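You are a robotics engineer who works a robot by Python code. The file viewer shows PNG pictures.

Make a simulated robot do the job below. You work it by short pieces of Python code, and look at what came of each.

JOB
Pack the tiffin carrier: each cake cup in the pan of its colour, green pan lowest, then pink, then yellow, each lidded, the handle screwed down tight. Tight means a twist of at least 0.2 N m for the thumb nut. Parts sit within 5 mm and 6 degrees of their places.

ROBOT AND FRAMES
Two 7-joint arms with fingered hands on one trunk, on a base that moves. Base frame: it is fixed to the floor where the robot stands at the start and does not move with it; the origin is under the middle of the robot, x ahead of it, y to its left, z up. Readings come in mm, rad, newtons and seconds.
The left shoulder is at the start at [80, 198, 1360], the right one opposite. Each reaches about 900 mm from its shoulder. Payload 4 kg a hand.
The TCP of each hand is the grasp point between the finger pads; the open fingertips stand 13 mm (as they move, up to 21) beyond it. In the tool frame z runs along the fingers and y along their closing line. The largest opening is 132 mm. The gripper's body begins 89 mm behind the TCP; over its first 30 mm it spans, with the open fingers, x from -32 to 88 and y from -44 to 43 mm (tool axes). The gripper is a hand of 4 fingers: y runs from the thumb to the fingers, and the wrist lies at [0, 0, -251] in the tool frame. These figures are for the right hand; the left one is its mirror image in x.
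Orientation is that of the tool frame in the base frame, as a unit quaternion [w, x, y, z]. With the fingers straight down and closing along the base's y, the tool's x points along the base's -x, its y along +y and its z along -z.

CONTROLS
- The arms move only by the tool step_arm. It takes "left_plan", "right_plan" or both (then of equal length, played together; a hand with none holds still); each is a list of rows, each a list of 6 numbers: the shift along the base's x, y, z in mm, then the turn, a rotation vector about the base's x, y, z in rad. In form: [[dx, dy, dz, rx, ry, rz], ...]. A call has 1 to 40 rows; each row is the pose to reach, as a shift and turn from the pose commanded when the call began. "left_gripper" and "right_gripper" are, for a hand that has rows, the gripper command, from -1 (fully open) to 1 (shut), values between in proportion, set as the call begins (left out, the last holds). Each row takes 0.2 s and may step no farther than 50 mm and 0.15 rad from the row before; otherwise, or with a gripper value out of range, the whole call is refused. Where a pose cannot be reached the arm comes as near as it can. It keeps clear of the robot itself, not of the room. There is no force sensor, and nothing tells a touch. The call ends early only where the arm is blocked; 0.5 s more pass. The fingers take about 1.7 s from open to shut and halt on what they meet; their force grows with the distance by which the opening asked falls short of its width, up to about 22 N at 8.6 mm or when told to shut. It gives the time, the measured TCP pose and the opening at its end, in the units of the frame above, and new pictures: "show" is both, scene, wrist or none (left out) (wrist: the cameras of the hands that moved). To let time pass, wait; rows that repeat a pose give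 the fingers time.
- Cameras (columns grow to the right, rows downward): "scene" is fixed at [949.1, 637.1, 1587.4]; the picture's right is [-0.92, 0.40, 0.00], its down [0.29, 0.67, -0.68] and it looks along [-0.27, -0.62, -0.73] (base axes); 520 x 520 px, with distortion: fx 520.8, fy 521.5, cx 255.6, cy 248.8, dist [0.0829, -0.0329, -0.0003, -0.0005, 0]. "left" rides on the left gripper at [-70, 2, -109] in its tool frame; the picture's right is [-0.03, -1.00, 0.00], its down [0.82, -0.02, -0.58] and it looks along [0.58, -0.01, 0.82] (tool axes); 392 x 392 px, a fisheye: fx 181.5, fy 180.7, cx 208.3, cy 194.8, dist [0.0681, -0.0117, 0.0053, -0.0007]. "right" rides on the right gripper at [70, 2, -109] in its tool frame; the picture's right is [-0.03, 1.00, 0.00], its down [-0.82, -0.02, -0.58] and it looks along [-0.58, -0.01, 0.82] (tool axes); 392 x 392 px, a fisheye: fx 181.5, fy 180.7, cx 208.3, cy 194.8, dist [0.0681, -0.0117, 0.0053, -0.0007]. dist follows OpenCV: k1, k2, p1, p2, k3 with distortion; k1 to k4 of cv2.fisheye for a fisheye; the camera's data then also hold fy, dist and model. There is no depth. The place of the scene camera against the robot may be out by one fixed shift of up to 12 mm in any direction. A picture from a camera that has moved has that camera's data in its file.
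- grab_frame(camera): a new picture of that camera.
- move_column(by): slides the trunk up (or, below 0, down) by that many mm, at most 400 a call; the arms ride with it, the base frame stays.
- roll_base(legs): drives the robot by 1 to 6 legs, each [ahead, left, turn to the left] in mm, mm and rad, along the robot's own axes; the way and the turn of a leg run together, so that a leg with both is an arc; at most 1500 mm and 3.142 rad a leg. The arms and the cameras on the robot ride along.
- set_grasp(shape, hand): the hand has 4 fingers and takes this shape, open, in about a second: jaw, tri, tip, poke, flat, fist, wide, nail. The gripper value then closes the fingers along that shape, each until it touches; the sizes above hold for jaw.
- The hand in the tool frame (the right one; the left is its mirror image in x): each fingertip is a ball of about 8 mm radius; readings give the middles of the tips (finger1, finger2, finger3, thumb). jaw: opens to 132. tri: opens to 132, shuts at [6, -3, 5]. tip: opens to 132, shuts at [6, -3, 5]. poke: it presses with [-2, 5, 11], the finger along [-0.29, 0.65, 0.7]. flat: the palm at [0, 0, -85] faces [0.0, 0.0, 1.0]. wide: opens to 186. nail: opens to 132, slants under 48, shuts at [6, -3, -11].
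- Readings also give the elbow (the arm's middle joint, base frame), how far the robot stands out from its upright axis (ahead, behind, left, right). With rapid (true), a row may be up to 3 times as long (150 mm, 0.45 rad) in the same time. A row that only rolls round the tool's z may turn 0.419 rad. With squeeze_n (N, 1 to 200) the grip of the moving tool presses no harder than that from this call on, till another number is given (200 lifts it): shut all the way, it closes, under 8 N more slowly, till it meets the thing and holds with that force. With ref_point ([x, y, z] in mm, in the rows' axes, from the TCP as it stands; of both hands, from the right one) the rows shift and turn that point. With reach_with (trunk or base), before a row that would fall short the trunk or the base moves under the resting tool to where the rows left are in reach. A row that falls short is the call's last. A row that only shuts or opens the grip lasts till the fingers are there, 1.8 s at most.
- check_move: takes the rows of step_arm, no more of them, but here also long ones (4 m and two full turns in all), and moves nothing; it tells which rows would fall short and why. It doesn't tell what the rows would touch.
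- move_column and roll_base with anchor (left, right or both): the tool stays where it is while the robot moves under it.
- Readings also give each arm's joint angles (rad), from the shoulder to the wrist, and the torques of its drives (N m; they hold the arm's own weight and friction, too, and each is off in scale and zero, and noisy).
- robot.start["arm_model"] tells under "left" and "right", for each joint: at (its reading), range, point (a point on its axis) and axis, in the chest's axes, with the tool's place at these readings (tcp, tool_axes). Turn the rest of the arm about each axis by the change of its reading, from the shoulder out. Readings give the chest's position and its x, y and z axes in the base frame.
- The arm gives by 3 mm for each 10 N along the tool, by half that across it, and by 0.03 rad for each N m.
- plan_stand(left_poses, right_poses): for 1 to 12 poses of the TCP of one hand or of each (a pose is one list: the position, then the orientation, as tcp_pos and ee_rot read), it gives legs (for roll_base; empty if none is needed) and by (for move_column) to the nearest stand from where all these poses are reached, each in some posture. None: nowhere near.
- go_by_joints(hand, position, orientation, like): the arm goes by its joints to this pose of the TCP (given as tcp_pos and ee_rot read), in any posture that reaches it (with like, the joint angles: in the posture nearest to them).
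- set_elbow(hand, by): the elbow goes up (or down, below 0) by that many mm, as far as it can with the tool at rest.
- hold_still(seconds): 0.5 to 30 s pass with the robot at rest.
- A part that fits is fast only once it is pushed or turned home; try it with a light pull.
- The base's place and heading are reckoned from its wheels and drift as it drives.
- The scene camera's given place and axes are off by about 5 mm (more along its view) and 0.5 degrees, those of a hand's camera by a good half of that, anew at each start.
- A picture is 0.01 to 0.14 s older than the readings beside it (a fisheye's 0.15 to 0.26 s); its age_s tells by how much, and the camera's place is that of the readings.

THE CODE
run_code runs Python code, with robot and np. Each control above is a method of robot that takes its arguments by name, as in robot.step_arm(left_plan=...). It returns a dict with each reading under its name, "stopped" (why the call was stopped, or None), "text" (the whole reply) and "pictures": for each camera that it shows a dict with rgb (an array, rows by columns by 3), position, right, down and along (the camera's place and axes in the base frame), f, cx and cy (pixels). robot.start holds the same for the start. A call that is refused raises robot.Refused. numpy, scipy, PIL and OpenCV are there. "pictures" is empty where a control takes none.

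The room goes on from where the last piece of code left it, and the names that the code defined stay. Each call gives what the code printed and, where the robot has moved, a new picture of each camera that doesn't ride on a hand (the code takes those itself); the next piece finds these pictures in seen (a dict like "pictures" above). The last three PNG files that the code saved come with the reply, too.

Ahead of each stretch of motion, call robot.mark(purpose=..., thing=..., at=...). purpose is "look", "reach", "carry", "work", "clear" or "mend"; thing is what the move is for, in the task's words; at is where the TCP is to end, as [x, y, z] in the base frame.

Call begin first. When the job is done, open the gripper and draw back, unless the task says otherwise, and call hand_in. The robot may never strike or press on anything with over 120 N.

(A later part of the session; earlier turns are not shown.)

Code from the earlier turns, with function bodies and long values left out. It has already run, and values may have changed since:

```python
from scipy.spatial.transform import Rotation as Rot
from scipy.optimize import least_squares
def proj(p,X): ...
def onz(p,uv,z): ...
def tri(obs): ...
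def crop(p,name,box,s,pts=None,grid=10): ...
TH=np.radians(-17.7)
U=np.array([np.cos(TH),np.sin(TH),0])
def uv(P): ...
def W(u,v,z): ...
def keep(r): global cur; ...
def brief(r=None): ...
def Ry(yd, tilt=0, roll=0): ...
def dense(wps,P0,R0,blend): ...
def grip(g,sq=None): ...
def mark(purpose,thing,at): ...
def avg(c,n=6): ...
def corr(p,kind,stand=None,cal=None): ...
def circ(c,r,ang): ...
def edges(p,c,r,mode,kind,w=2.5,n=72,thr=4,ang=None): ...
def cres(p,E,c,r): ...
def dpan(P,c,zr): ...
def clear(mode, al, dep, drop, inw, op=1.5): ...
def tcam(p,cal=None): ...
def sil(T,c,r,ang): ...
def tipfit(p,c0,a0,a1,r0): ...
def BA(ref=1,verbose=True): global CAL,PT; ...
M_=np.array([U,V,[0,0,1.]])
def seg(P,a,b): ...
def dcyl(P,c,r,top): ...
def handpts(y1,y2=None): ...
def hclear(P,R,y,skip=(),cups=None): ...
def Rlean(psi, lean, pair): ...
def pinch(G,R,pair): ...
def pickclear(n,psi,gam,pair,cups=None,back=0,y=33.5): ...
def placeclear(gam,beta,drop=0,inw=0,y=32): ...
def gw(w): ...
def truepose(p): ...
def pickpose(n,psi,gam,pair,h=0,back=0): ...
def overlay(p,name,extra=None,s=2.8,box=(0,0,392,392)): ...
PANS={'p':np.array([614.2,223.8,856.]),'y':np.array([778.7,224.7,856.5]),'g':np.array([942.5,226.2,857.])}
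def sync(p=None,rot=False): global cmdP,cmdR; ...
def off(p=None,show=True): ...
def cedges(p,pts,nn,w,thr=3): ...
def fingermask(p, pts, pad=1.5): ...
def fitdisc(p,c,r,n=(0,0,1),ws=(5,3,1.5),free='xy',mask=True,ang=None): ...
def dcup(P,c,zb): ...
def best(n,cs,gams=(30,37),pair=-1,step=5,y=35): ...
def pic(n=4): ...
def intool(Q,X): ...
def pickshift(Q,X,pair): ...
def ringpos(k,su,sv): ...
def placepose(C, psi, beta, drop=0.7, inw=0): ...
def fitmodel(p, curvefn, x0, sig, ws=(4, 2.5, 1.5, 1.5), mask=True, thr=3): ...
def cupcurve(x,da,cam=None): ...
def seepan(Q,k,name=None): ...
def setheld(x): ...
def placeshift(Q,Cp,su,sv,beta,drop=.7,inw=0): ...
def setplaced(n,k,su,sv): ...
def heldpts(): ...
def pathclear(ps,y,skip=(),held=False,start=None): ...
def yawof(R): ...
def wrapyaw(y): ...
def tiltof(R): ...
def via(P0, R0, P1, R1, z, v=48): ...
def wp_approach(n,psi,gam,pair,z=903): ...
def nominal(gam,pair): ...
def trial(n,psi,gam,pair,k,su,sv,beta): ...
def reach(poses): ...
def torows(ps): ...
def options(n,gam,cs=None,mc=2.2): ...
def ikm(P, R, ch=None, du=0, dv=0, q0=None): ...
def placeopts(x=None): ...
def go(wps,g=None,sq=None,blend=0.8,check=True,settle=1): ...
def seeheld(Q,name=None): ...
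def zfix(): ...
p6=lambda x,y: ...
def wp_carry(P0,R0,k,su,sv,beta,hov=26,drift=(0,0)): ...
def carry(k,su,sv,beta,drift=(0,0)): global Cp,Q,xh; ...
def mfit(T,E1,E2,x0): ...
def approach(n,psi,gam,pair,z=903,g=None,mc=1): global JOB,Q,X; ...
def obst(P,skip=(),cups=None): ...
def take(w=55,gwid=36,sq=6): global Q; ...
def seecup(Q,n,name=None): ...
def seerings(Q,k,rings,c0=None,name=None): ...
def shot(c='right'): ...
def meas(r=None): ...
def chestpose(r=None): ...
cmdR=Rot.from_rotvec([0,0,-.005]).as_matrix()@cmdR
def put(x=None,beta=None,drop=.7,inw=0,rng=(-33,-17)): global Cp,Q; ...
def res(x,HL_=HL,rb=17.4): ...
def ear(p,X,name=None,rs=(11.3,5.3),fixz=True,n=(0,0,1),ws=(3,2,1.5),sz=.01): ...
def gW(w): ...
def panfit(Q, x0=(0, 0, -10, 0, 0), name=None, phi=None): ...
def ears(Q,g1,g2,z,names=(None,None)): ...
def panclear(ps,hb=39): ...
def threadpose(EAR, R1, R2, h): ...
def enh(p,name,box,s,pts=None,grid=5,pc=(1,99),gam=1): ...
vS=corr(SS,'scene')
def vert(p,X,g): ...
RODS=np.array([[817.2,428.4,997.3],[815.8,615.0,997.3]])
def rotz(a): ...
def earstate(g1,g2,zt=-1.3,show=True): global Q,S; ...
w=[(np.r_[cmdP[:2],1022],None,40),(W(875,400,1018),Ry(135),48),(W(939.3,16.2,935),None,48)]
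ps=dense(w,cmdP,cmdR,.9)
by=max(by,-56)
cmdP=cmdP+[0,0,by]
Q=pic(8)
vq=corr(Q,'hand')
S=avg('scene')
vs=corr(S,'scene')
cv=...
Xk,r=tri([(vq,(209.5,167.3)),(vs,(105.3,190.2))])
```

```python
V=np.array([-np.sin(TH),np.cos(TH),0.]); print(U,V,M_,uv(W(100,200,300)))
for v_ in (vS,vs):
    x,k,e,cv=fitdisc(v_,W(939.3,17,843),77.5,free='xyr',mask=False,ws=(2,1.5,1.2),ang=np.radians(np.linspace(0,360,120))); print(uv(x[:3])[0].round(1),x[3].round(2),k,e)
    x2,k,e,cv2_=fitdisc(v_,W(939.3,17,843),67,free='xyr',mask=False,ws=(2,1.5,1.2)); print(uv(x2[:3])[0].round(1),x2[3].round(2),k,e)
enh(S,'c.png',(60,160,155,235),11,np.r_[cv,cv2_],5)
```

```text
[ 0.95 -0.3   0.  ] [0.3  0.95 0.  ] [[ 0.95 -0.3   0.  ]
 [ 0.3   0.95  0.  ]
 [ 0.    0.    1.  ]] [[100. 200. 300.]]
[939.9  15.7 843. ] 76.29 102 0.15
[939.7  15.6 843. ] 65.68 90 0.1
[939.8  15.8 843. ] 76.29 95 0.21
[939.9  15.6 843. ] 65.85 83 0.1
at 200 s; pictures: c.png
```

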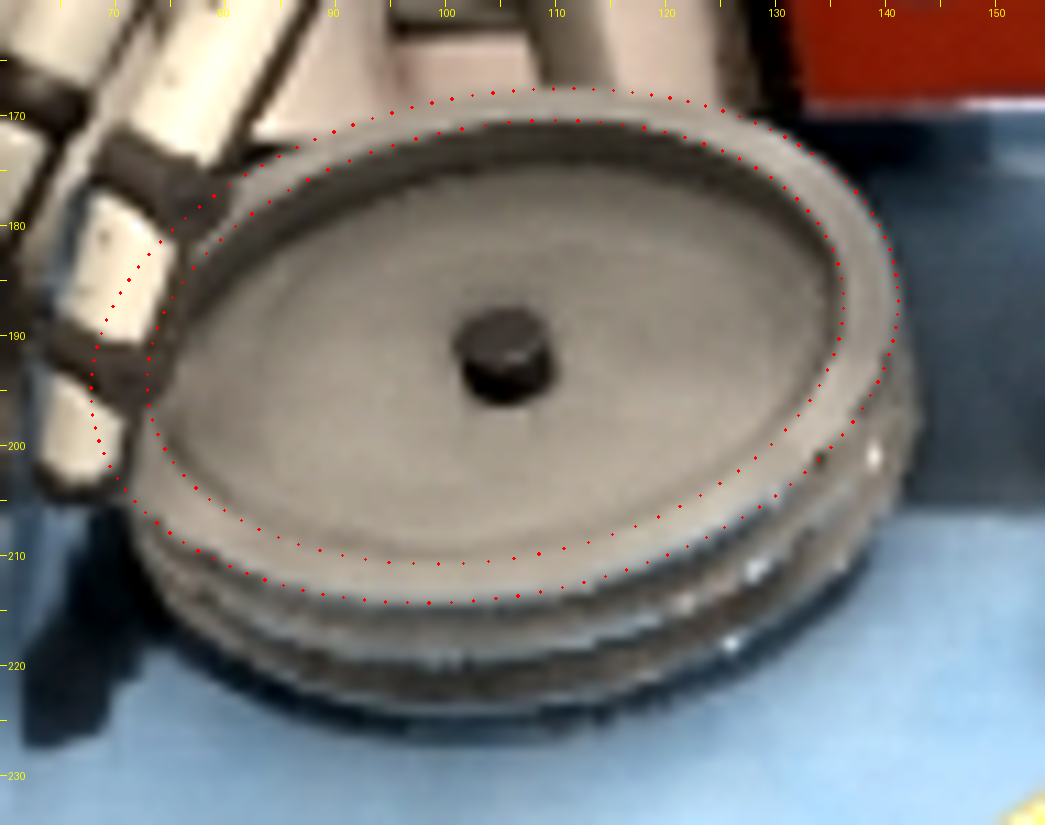

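```python
def lidfit(p,c,name=None,sig=(4,4,3),tool=False,tilt=0):
    an=np.linspace(0,2*np.pi,100,endpoint=False)
    def fn(x,da):
        R=Rot.from_rotvec([x[3],x[4],0]).as_matrix()
        return x[:3]+np.concatenate([np.c_[r*np.cos(an+da),r*np.sin(an+da),0*an] for r in (76.2,65.7)])@R.T
    x,k,e,cv=fitmodel(p,fn,np.r_[c,0,0] if len(c)==3 else c,np.r_[sig,tilt+1e-5,tilt+1e-5],ws=(5,3,1.5,1.5),mask=False)
    if name: crop((255*(p['rgb']/255.)**.75).astype(np.uint8),name,(70,45,360,290),3.8,cv,20)
    return x,k,e
x,k,e=lidfit(vq,W(940.7,18.5,846)); print(uv(x[:3])[0].round(1),k,e)
Pt,Rt=truepose(Q); tgt=cmdP+(x[:3]-[0,0,2.2]-Pt); print(uv(tgt-cmdP)[0])
go([(tgt,None,20)],g=gW(172),sq=200,blend=.6,settle=1)
Q=pic(); off(Q); xl,k,e=lidfit(tcam(Q),[0,0,-2.2],'a.png'); print('lid in tool',xl.round(2),k,e,cur['right_fingertips'])
assert np.linalg.norm(xl[:2])<4 and abs(xl[2]+2.2)<2.2
grip(gW(135),12); print(cur['right_fingertips'])
mark('carry','lid',W(816,521,868)); go([(cmdP+[0,0,16],None,8)],blend=.5)
Q=pic(); xl,k,e=lidfit(tcam(Q),xl,'b.png',tilt=.05); print('lid in tool',xl.round(3),k,e,cur['right_fingertips'])
S=avg('scene'); enh(S,'c.png',(50,140,165,235),9,None,5)
```

```text
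[940.8  18.4 845.9] 198 0.11
[  1.94   1.5  -32.79]
  true-cmd uvz [-0.7  1.5 -1.9] mrad [ 2. -1. -1.] reading-cmd [-1.4  2.  -1.1]
lid in tool [ 1.64  0.09 -0.87  0.   -0.  ] 194 0.2 [[18.0, 93.8, -8.2], [-18.2, 93.5, -8.2], [-17.6, -93.7, -8.2], [19.3, -93.3, -8.5]]
[[17.9, 79.3, 1.9], [-18.3, 79.2, 2.2], [-18.7, -79.4, 1.4], [19.4, -78.7, 1.7]]
lid in tool [ 1.66  0.52 -2.58  0.01  0.04] 55 0.5 [[18.5, 74.9, 4.8], [-17.6, 75.7, 3.8], [-18.0, -75.7, 4.5], [18.3, -74.6, 4.1]]
scene frame noise 1.0935628228721508 [[949.1, 637.2, 1587.4], [949.1, 637.2, 1587.4]]
at 204 s; pictures: scene, a.png, b.png, c.png
```

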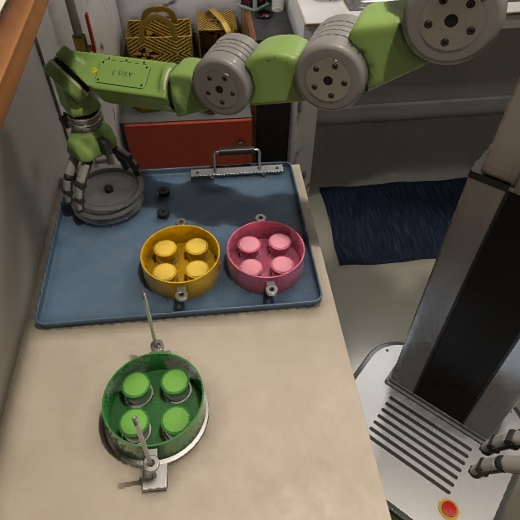

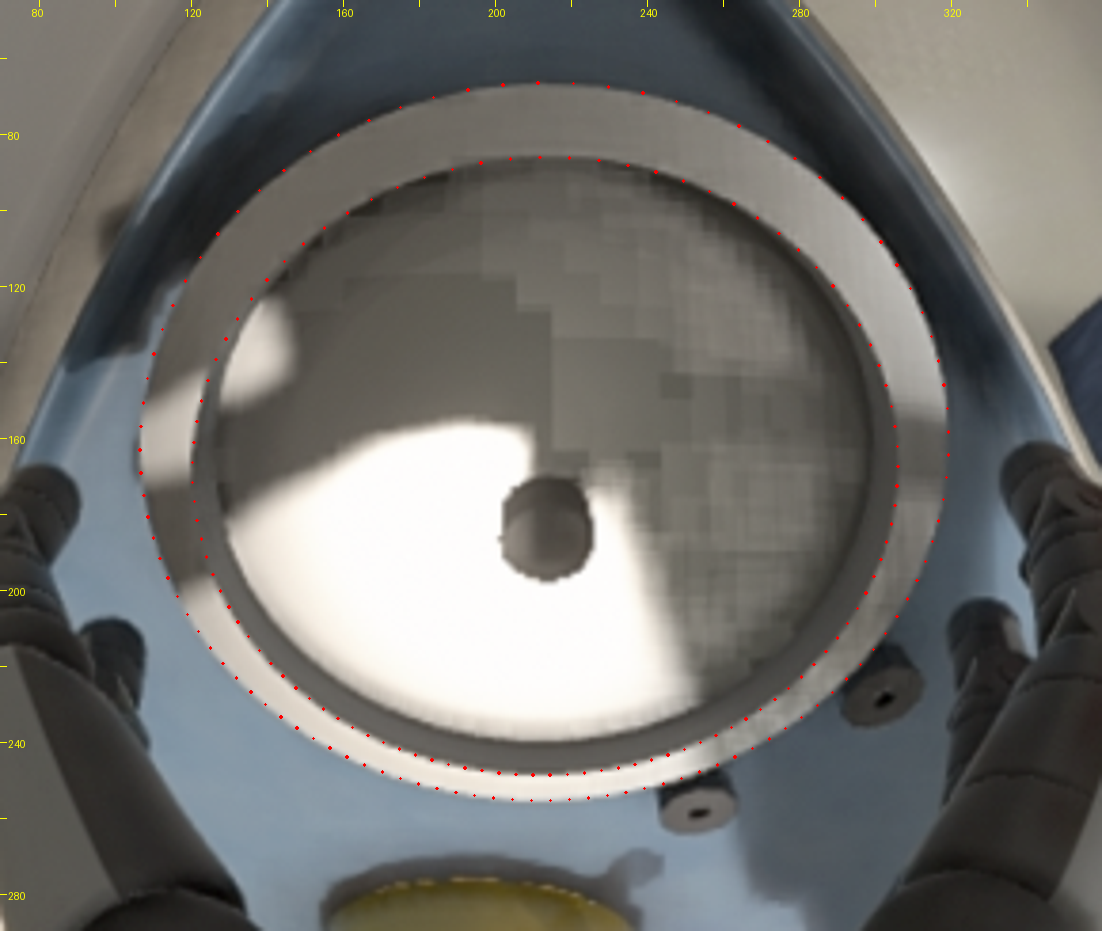

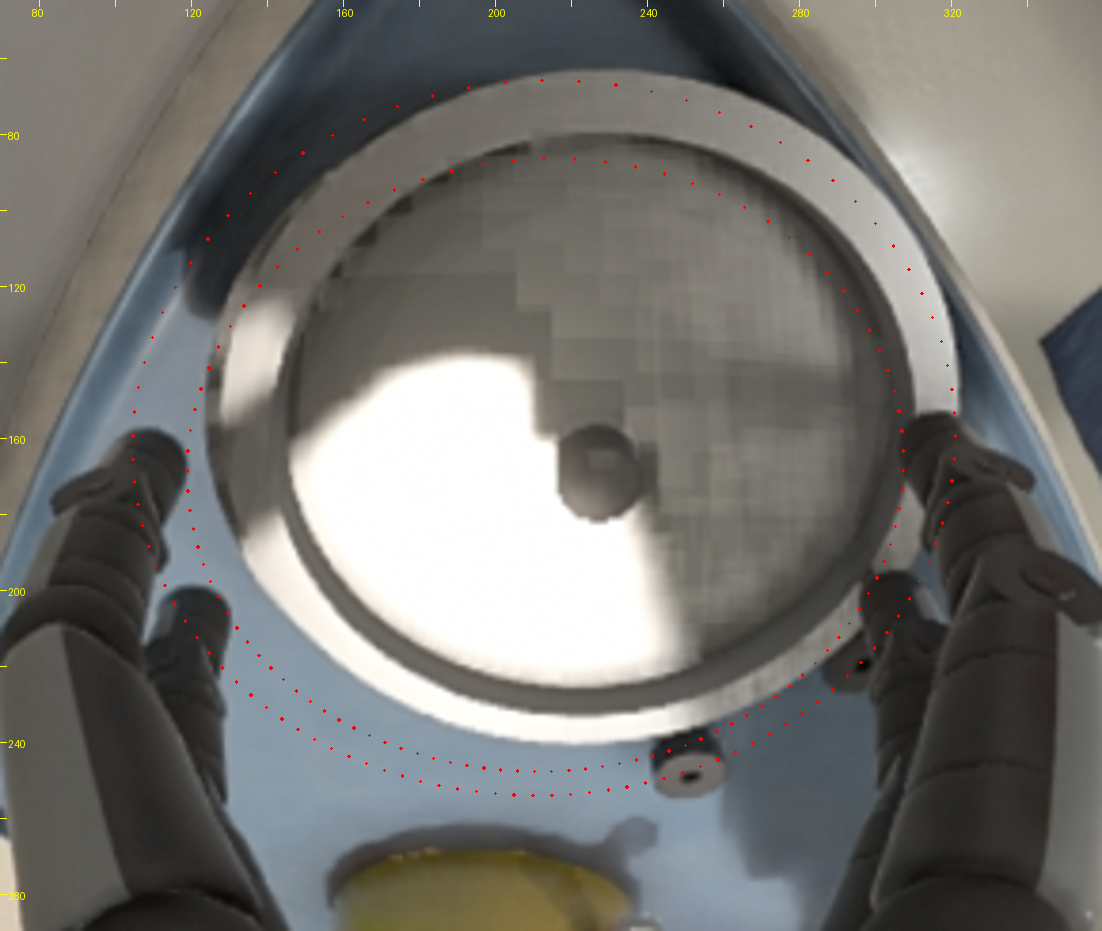

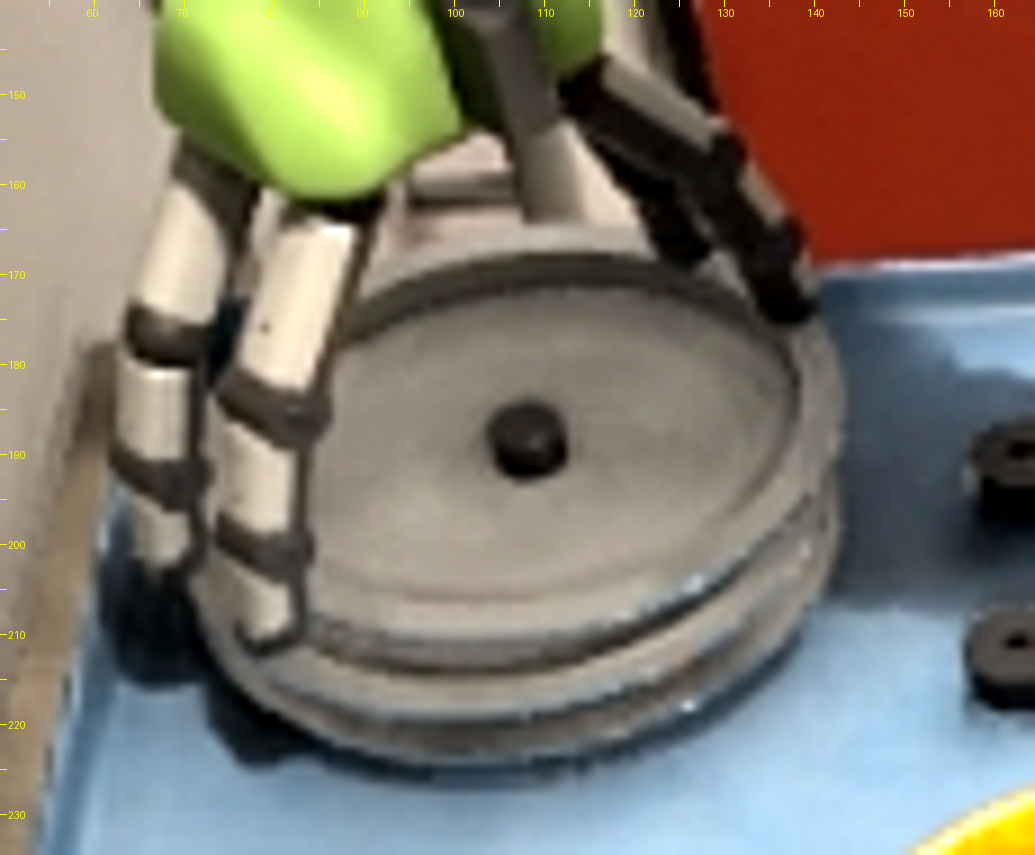

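```python
Q=pic(8); off(Q); T=tcam(Q)
k0=onz(T,[(226.8,172.3)],15)[0]; print(k0)
xl,k,e=lidfit(T,k0,'a.png',tilt=.02); print(xl.round(3),k,e); Pt,Rt=truepose(Q); print(uv(Pt+Rt@xl[:3]).round(1))
# floor edge (far side) and knob
an=np.radians(np.linspace(120,240,40)); fn=lambda x,da: np.c_[xl[0]+65.7*np.cos(an+da),xl[1]+65.7*np.sin(an+da),np.full(40,x[0])]
x,k,e,cv=fitmodel(T,fn,[xl[2]+10],[3],ws=(3,2,1.5),mask=False); print('floor depth',x[0]-xl[2],k,e)
a2=np.linspace(0,6.28,40); 
for dz in (0,): 
    kn=lambda r,z: np.c_[xl[0]+r*np.cos(a2),xl[1]+r*np.sin(a2),np.full(40,z)]
    enh(Q,'b.png',(207,148,247,188),22,proj(T,np.r_[kn(8,xl[2]+dz),kn(8,x[0])]),2,(0,90),.8)
```

```text
true-cmd uvz [ 0.3  1.1 -2.8] mrad [2. 5. 1.] reading-cmd [ 1.1  0.7 -2.9]
[ 5.7 10.4 15. ]
[ 5.04 11.27 14.98  0.01  0.  ] 179 0.11
[[937.1   7.3 844.6]]
floor depth 10.645618901476237 35 0.24
at 204 s; pictures: a.png, b.png
```

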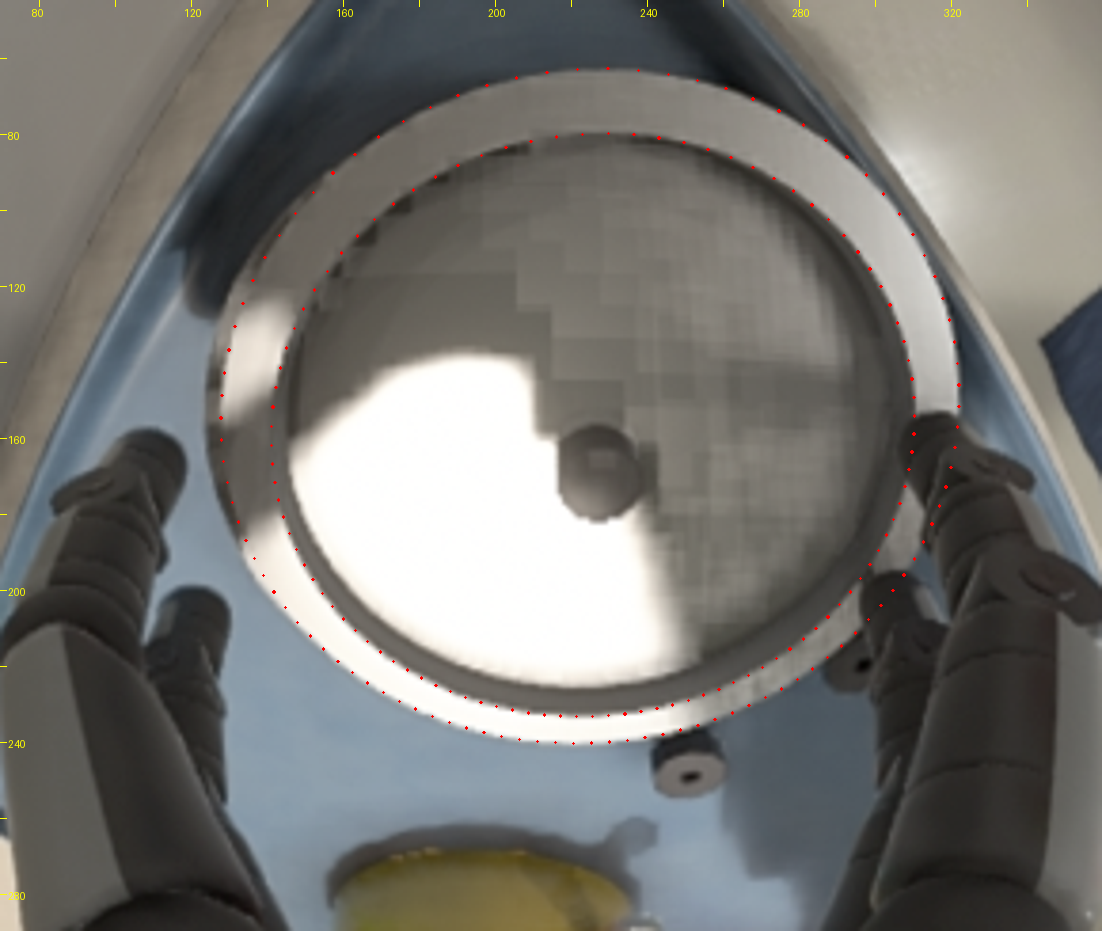

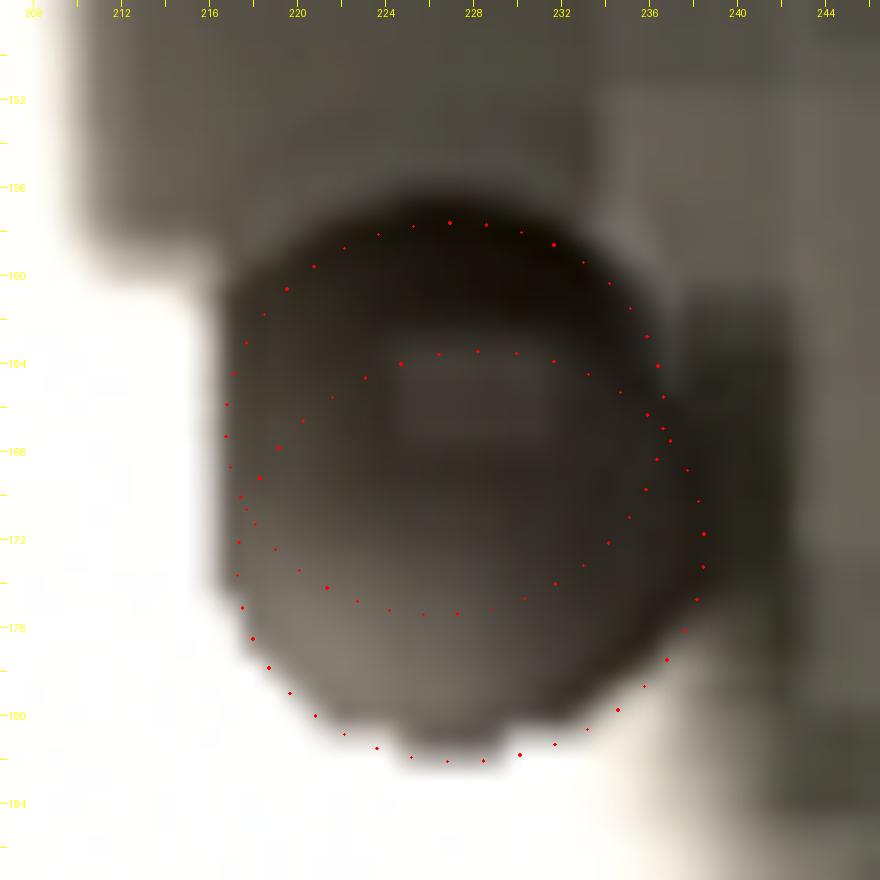

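```python
d=cmdR@np.array([xl[0]+.3-18.6,xl[1],0]); mark('mend','lid',cmdP+d-[0,0,13.5])
go([(cmdP+d*.3+[0,0,7],None,6),(cmdP+d+[0,0,5],None,4)],g=gW(29),sq=200,blend=.4); print(cur['right_fingertips'],cur['right_gripper_width'])
Q=pic(6); off(Q); T=tcam(Q)
def lidfit(p,c,name=None,sig=(4,4,3),tilt=0,mask=True,ws=(5,3,1.5,1.5),lo=0):
    an=np.linspace(0,2*np.pi,120,endpoint=False); an=an[(np.cos(an)>lo)|(np.cos(an)<-.9)] if mask else an
    def fn(x,da):
        R=Rot.from_rotvec([x[3],x[4],0]).as_matrix()
        return x[:3]+np.concatenate([np.c_[r*np.cos(an+da),r*np.sin(an+da),0*an] for r in (76.2,65.7)])@R.T
    x,k,e,cv=fitmodel(p,fn,np.r_[c,0,0] if len(c)==3 else c,np.r_[sig,tilt+1e-5,tilt+1e-5],ws=ws,mask=False)
    if name: crop((255*(p['rgb']/255.)**.75).astype(np.uint8),name,(70,25,360,290),3.8,cv,20)
    return x,k,e
xl,k,e=lidfit(T,[18.3,0,20],'a.png'); print(xl.round(2),k,e)
```

```text
[[17.8, 30.1, 6.4], [-17.4, 29.3, 6.4], [-17.8, -28.2, 5.2], [19.0, -40.3, 4.7]] 52.4
  true-cmd uvz [ 0.8  0.8 -3. ] mrad [0. 4. 1.] reading-cmd [-0.1  0.3 -3.1]
[17.96  0.15 19.19  0.   -0.  ] 148 0.2
at 206 s; pictures: scene, a.png
```

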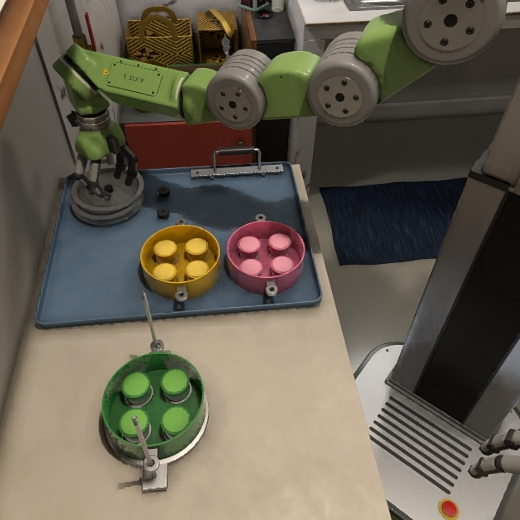

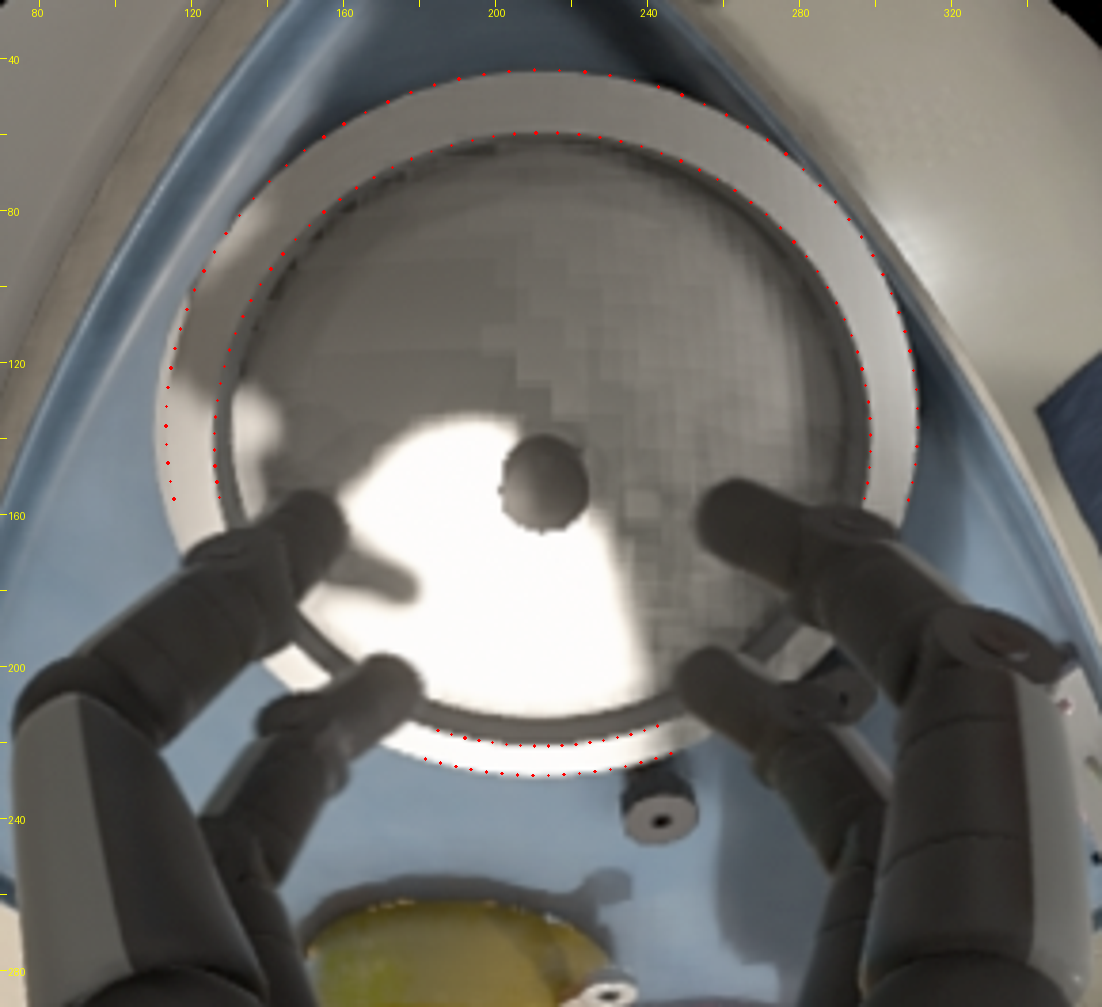

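```python
tgt=cmdP+cmdR@np.array([xl[0]-18.6,xl[1],xl[2]+10.8-13+.6])
go([(tgt,None,8)],blend=.4); print(cur['right_fingertips'],cur['right_gripper_width'])
Q=pic(); off(Q); xl,k,e=lidfit(tcam(Q),[18.6,0,1.8],'a.png'); print('lid in tool',xl.round(2),k,e)
assert abs(xl[0]-18.6)<2.5 and abs(xl[1])<4 and -1<xl[2]<3.2
grip(1,200); print(cur['right_fingertips'],cur['right_gripper_width'])
mark('carry','lid',W(816,521,868)); go([(cmdP+[0,0,18],None,8)],blend=.5)
Q=pic(); xl,k,e=lidfit(tcam(Q),xl,'b.png',tilt=.05); print('lid in tool',xl.round(3),k,e,cur['right_fingertips'])
S=avg('scene'); enh(S,'c.png',(50,140,165,235),9,None,5)
```

```text
[[18.0, 23.2, 5.0], [-17.9, 23.3, 5.6], [-17.8, -22.0, 5.6], [19.4, -22.0, 4.9]] 29.1
  true-cmd uvz [-0.9  1.6 -2.2] mrad [1. 4. 2.] reading-cmd [-1.4 -0.  -1.9]
lid in tool [19.62 -0.72  3.12  0.   -0.  ] 145 0.2
[[18.3, 15.5, 5.6], [-18.6, 8.1, 4.9], [-17.7, -7.3, 5.1], [18.4, -15.7, 5.2]] 9.3
lid in tool [20.47  0.14  2.55  0.01 -0.01] 143 0.2 [[17.9, 14.7, 5.0], [-18.6, 4.8, 3.9], [-18.9, -3.9, 4.6], [19.2, -12.8, 4.0]]
scene frame noise 1.0958995872776056 [[949.1, 637.2, 1587.4], [949.1, 637.2, 1587.4]]
at 210 s; pictures: scene, a.png, b.png, c.png
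```

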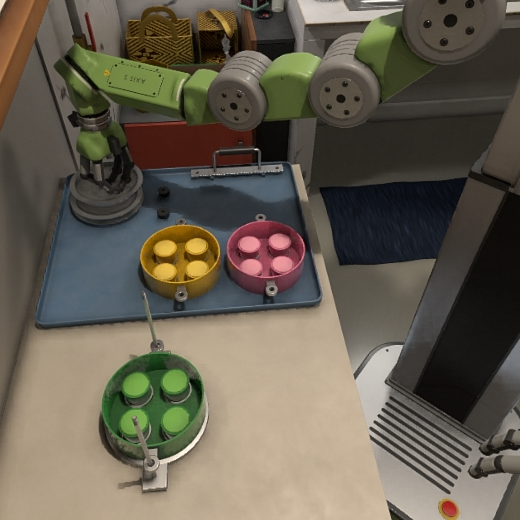

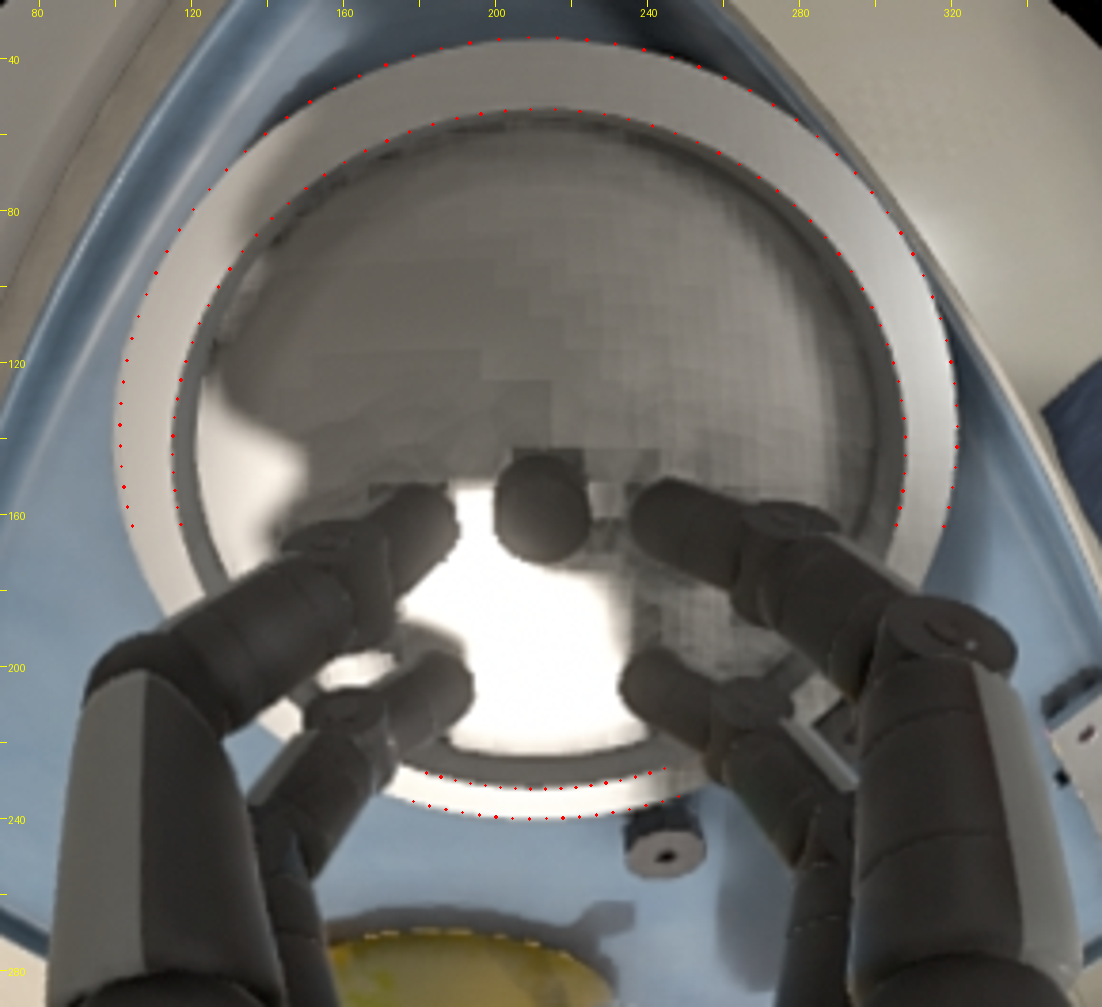

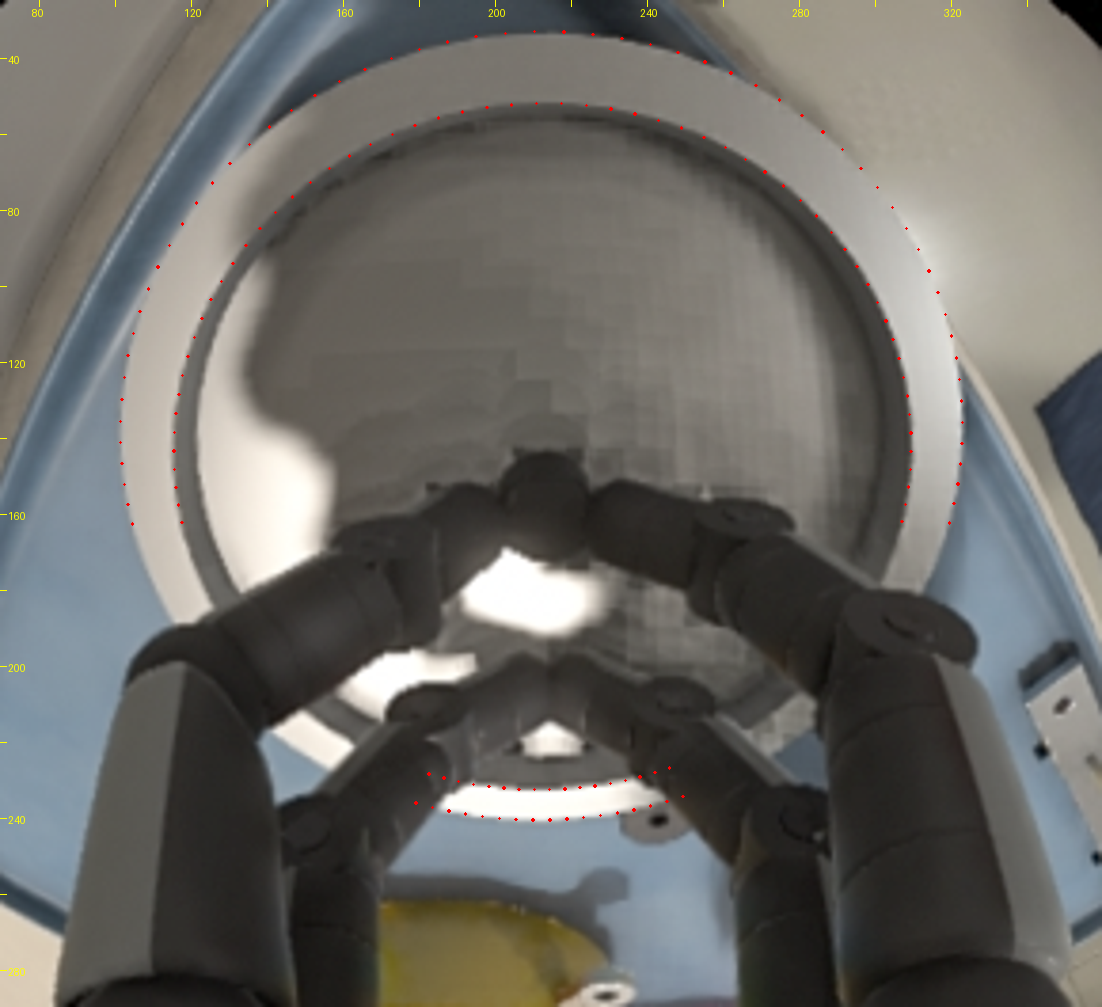

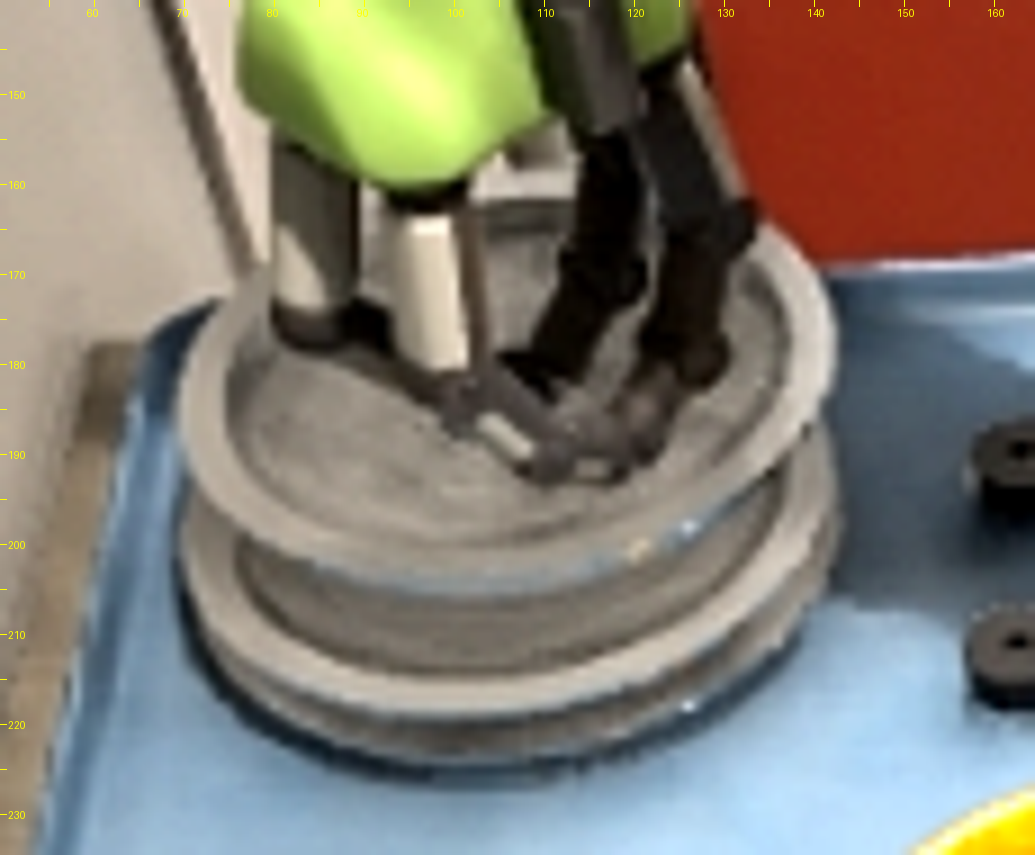

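```python
def lidclear(ps,xl):
    out=[]
    for P,R in ps:
        c=uv(P+R@xl[:3])[0]
        for r in RODS: out.append(round(max(np.hypot(*(c[:2]-r[:2]))-76.2-3,c[2]-13-r[2]),1))
    return min(out)
R=Ry(135); Pc=W(816,520.8,886)-R@xl[:3]-W(0,.8,0)
w=[(cmdP+W(-4,30,50),None,30),(W(880,330,1030),R,46),(np.r_[Pc[:2],1030],R,44),(Pc+[0,0,25],R,40),(Pc,R,20)]
ps=dense(w,cmdP,cmdR,1.); print(len(ps),lidclear(ps,xl),pathclear(ps,14,('lids',)),hclear(Pc-[0,0,16],R,20,('pang','g1','g2','g3','g4')))
assert lidclear(ps,xl)>10
go(w,blend=1.); brief(); print(cur['right_fingertips'])
Q=pic(6); off(Q); xl,k,e=lidfit(tcam(Q),xl,'a.png',tilt=.05); print('lid in tool',xl.round(3),k,e)
S=avg('scene'); enh(S,'c.png',(85,325,225,500),6,None,10)
```

```text
19 12.4 [(18.5, 'rods', 11), (23.1, 'rods', 11), (23.9, 'rods', 12)] (np.float64(21.8), 'rods')
t 214.5 stop None uvz [802.8 537.2 886.1] yaw 135.0 zax [ 0.  0. -1.] w 9.3 chest 1339.1 q [ 0.24  0.16  0.72  0.96  2.28  2.33 -1.07]
[[17.9, 14.7, 5.0], [-18.6, 4.8, 3.9], [-18.9, -3.9, 4.6], [19.2, -12.8, 4.0]]
  true-cmd uvz [-1.3  0.6 -2.3] mrad [0. 4. 1.] reading-cmd [-0.8 -0.4 -2.5]
lid in tool [21.22  0.42  2.83  0.01 -0.01] 140 0.22
scene frame noise 1.0960183047363716 [[949.1, 637.2, 1587.4], [949.1, 637.2, 1587.4]]
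at 215 s; pictures: scene, a.png, c.png
```

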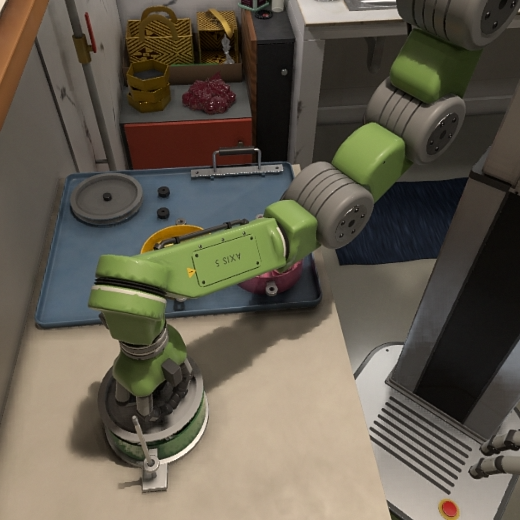

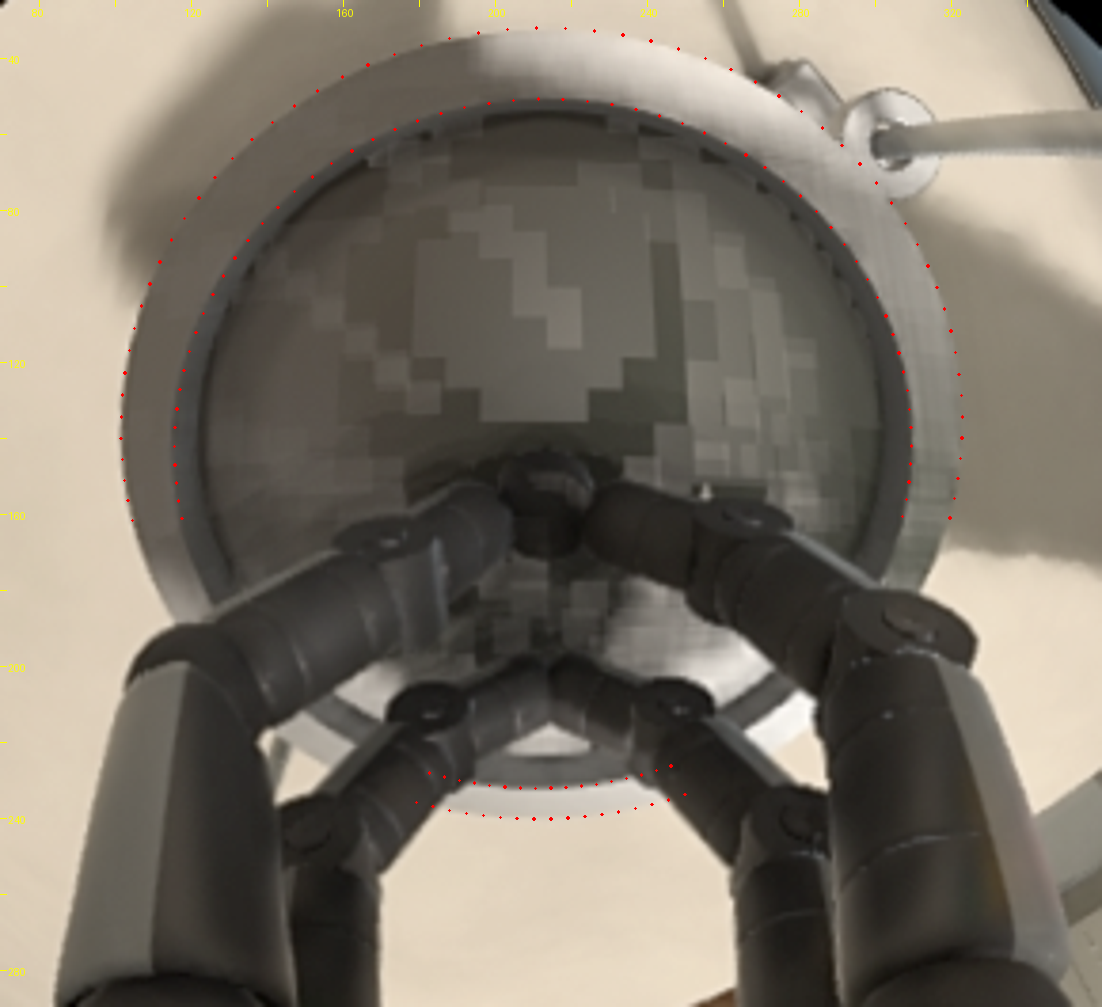

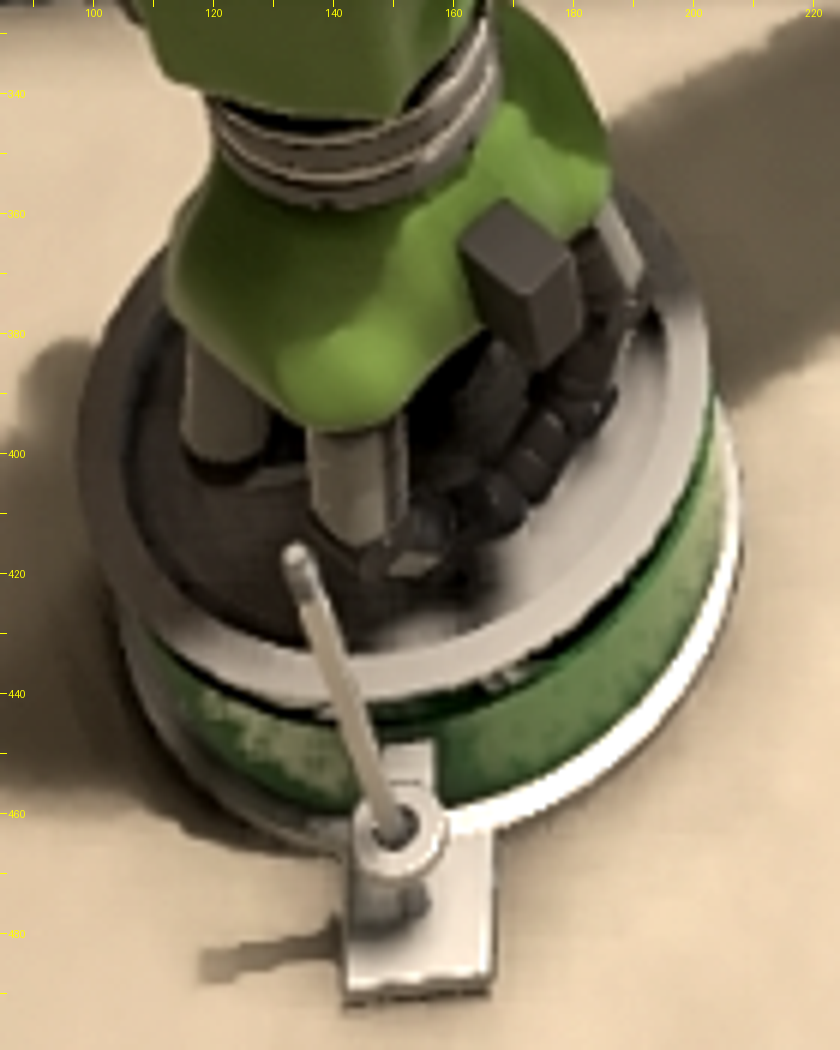

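```python
def lidscene(S,c,name=None,sz=1.):
    vs=corr(S,'scene'); an=np.radians(np.linspace(-40,215,110))+TH
    fn=lambda x,da: np.concatenate([circ(x,r,an+da) for r in (76.2,65.7)])
    x,k,e,cv=fitmodel(vs,fn,c,[4,4,sz],ws=(3,2,1.5),mask=False); return x,k,e,cv
Pt,Rt=truepose(Q); Lh=Pt+Rt@xl[:3]; print('lid by hand',uv(Lh).round(1))
vs=corr(S,'scene'); vq=corr(Q,'hand'); x,k,e,cv=lidscene(S,Lh,sz=.01); print('lid by scene',uv(x).round(1),k,e)
an=np.radians(np.linspace(55,190,70))+TH; E=edges(vs,W(816,520.8,866.5),73.4,'lum','ridge',2,ang=an)
o=least_squares(lambda y:cres(vs,E,np.r_[y,866.5],73.4),W(816,520.8,0)[:2],loss='cauchy',f_scale=.3); print('rim by scene',uv(np.r_[o.x,866.5]).round(1),len(E),np.median(abs(o.fun)).round(2))
x2,k,e=ear(vs,W(815.4,614,857.5),None,rs=(10.8,4.7)); print('ear2',uv(x2[:3]).round(1),k,e)
x1,k,e=ear(vq,onz(vq,[(304,62)],857.5)[0],'b.png',rs=(10.8,4.7)); print('ear1',uv(x1[:3]).round(1),x1[3:],k,e)
enh(S,'c.png',(90,350,215,480),8,np.r_[cv,E[:,:2]],10)
```

```text
lid by hand [[815.1 519.9 883.4]]
lid by scene [[816.8 519.1 883.4]] 197 0.31
rim by scene [[815.  522.6 866.5]] 59 0.3
ear2 [[816.  613.5 857.5]] 59 0.16
ear1 [[815.3 426.8 857.5]] [10.11  4.8 ] 52 0.25
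at 215 s; pictures: b.png, c.png
```

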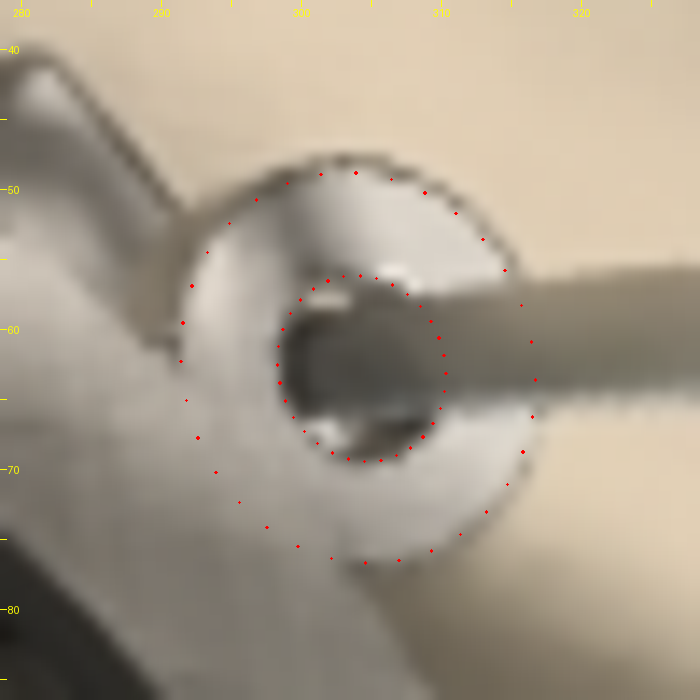

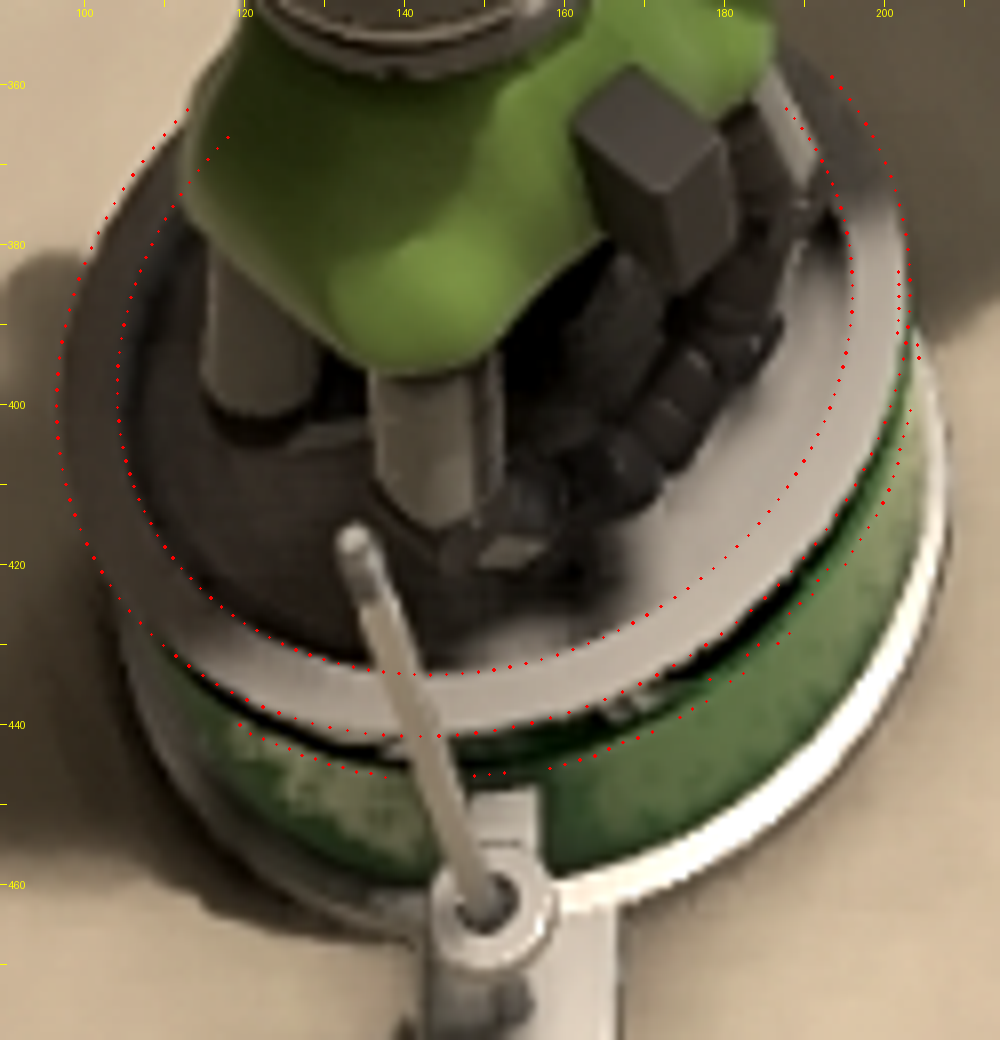

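```python
go([(cmdP+W(-.3,.6,-14.5),None,6)],blend=.3); Q=pic(6); off(Q)
xl,k,e=lidfit(tcam(Q),xl,'a.png',tilt=.05); Pt,Rt=truepose(Q); Lh=Pt+Rt@xl[:3]; print('lid in tool',xl.round(3),k,e,uv(Lh).round(1))
S=avg('scene'); x,k,e,cv=lidscene(S,Lh,sz=.01); print('lid by scene',uv(x).round(1),k,e); enh(S,'c.png',(90,350,215,480),8,None,10)
```

```text
true-cmd uvz [-0.8  0.4 -3.1] mrad [1. 5. 0.] reading-cmd [-0.8  0.6 -2.7]
lid in tool [21.26  0.27  2.88  0.01 -0.01] 135 0.29 [[815.4 520.4 868.1]]
scene frame noise 1.096230775597297 [[949.1, 637.2, 1587.4], [949.1, 637.2, 1587.4]]
lid by scene [[817.4 519.5 868.1]] 201 0.23
at 215 s; pictures: scene, a.png, c.png
```

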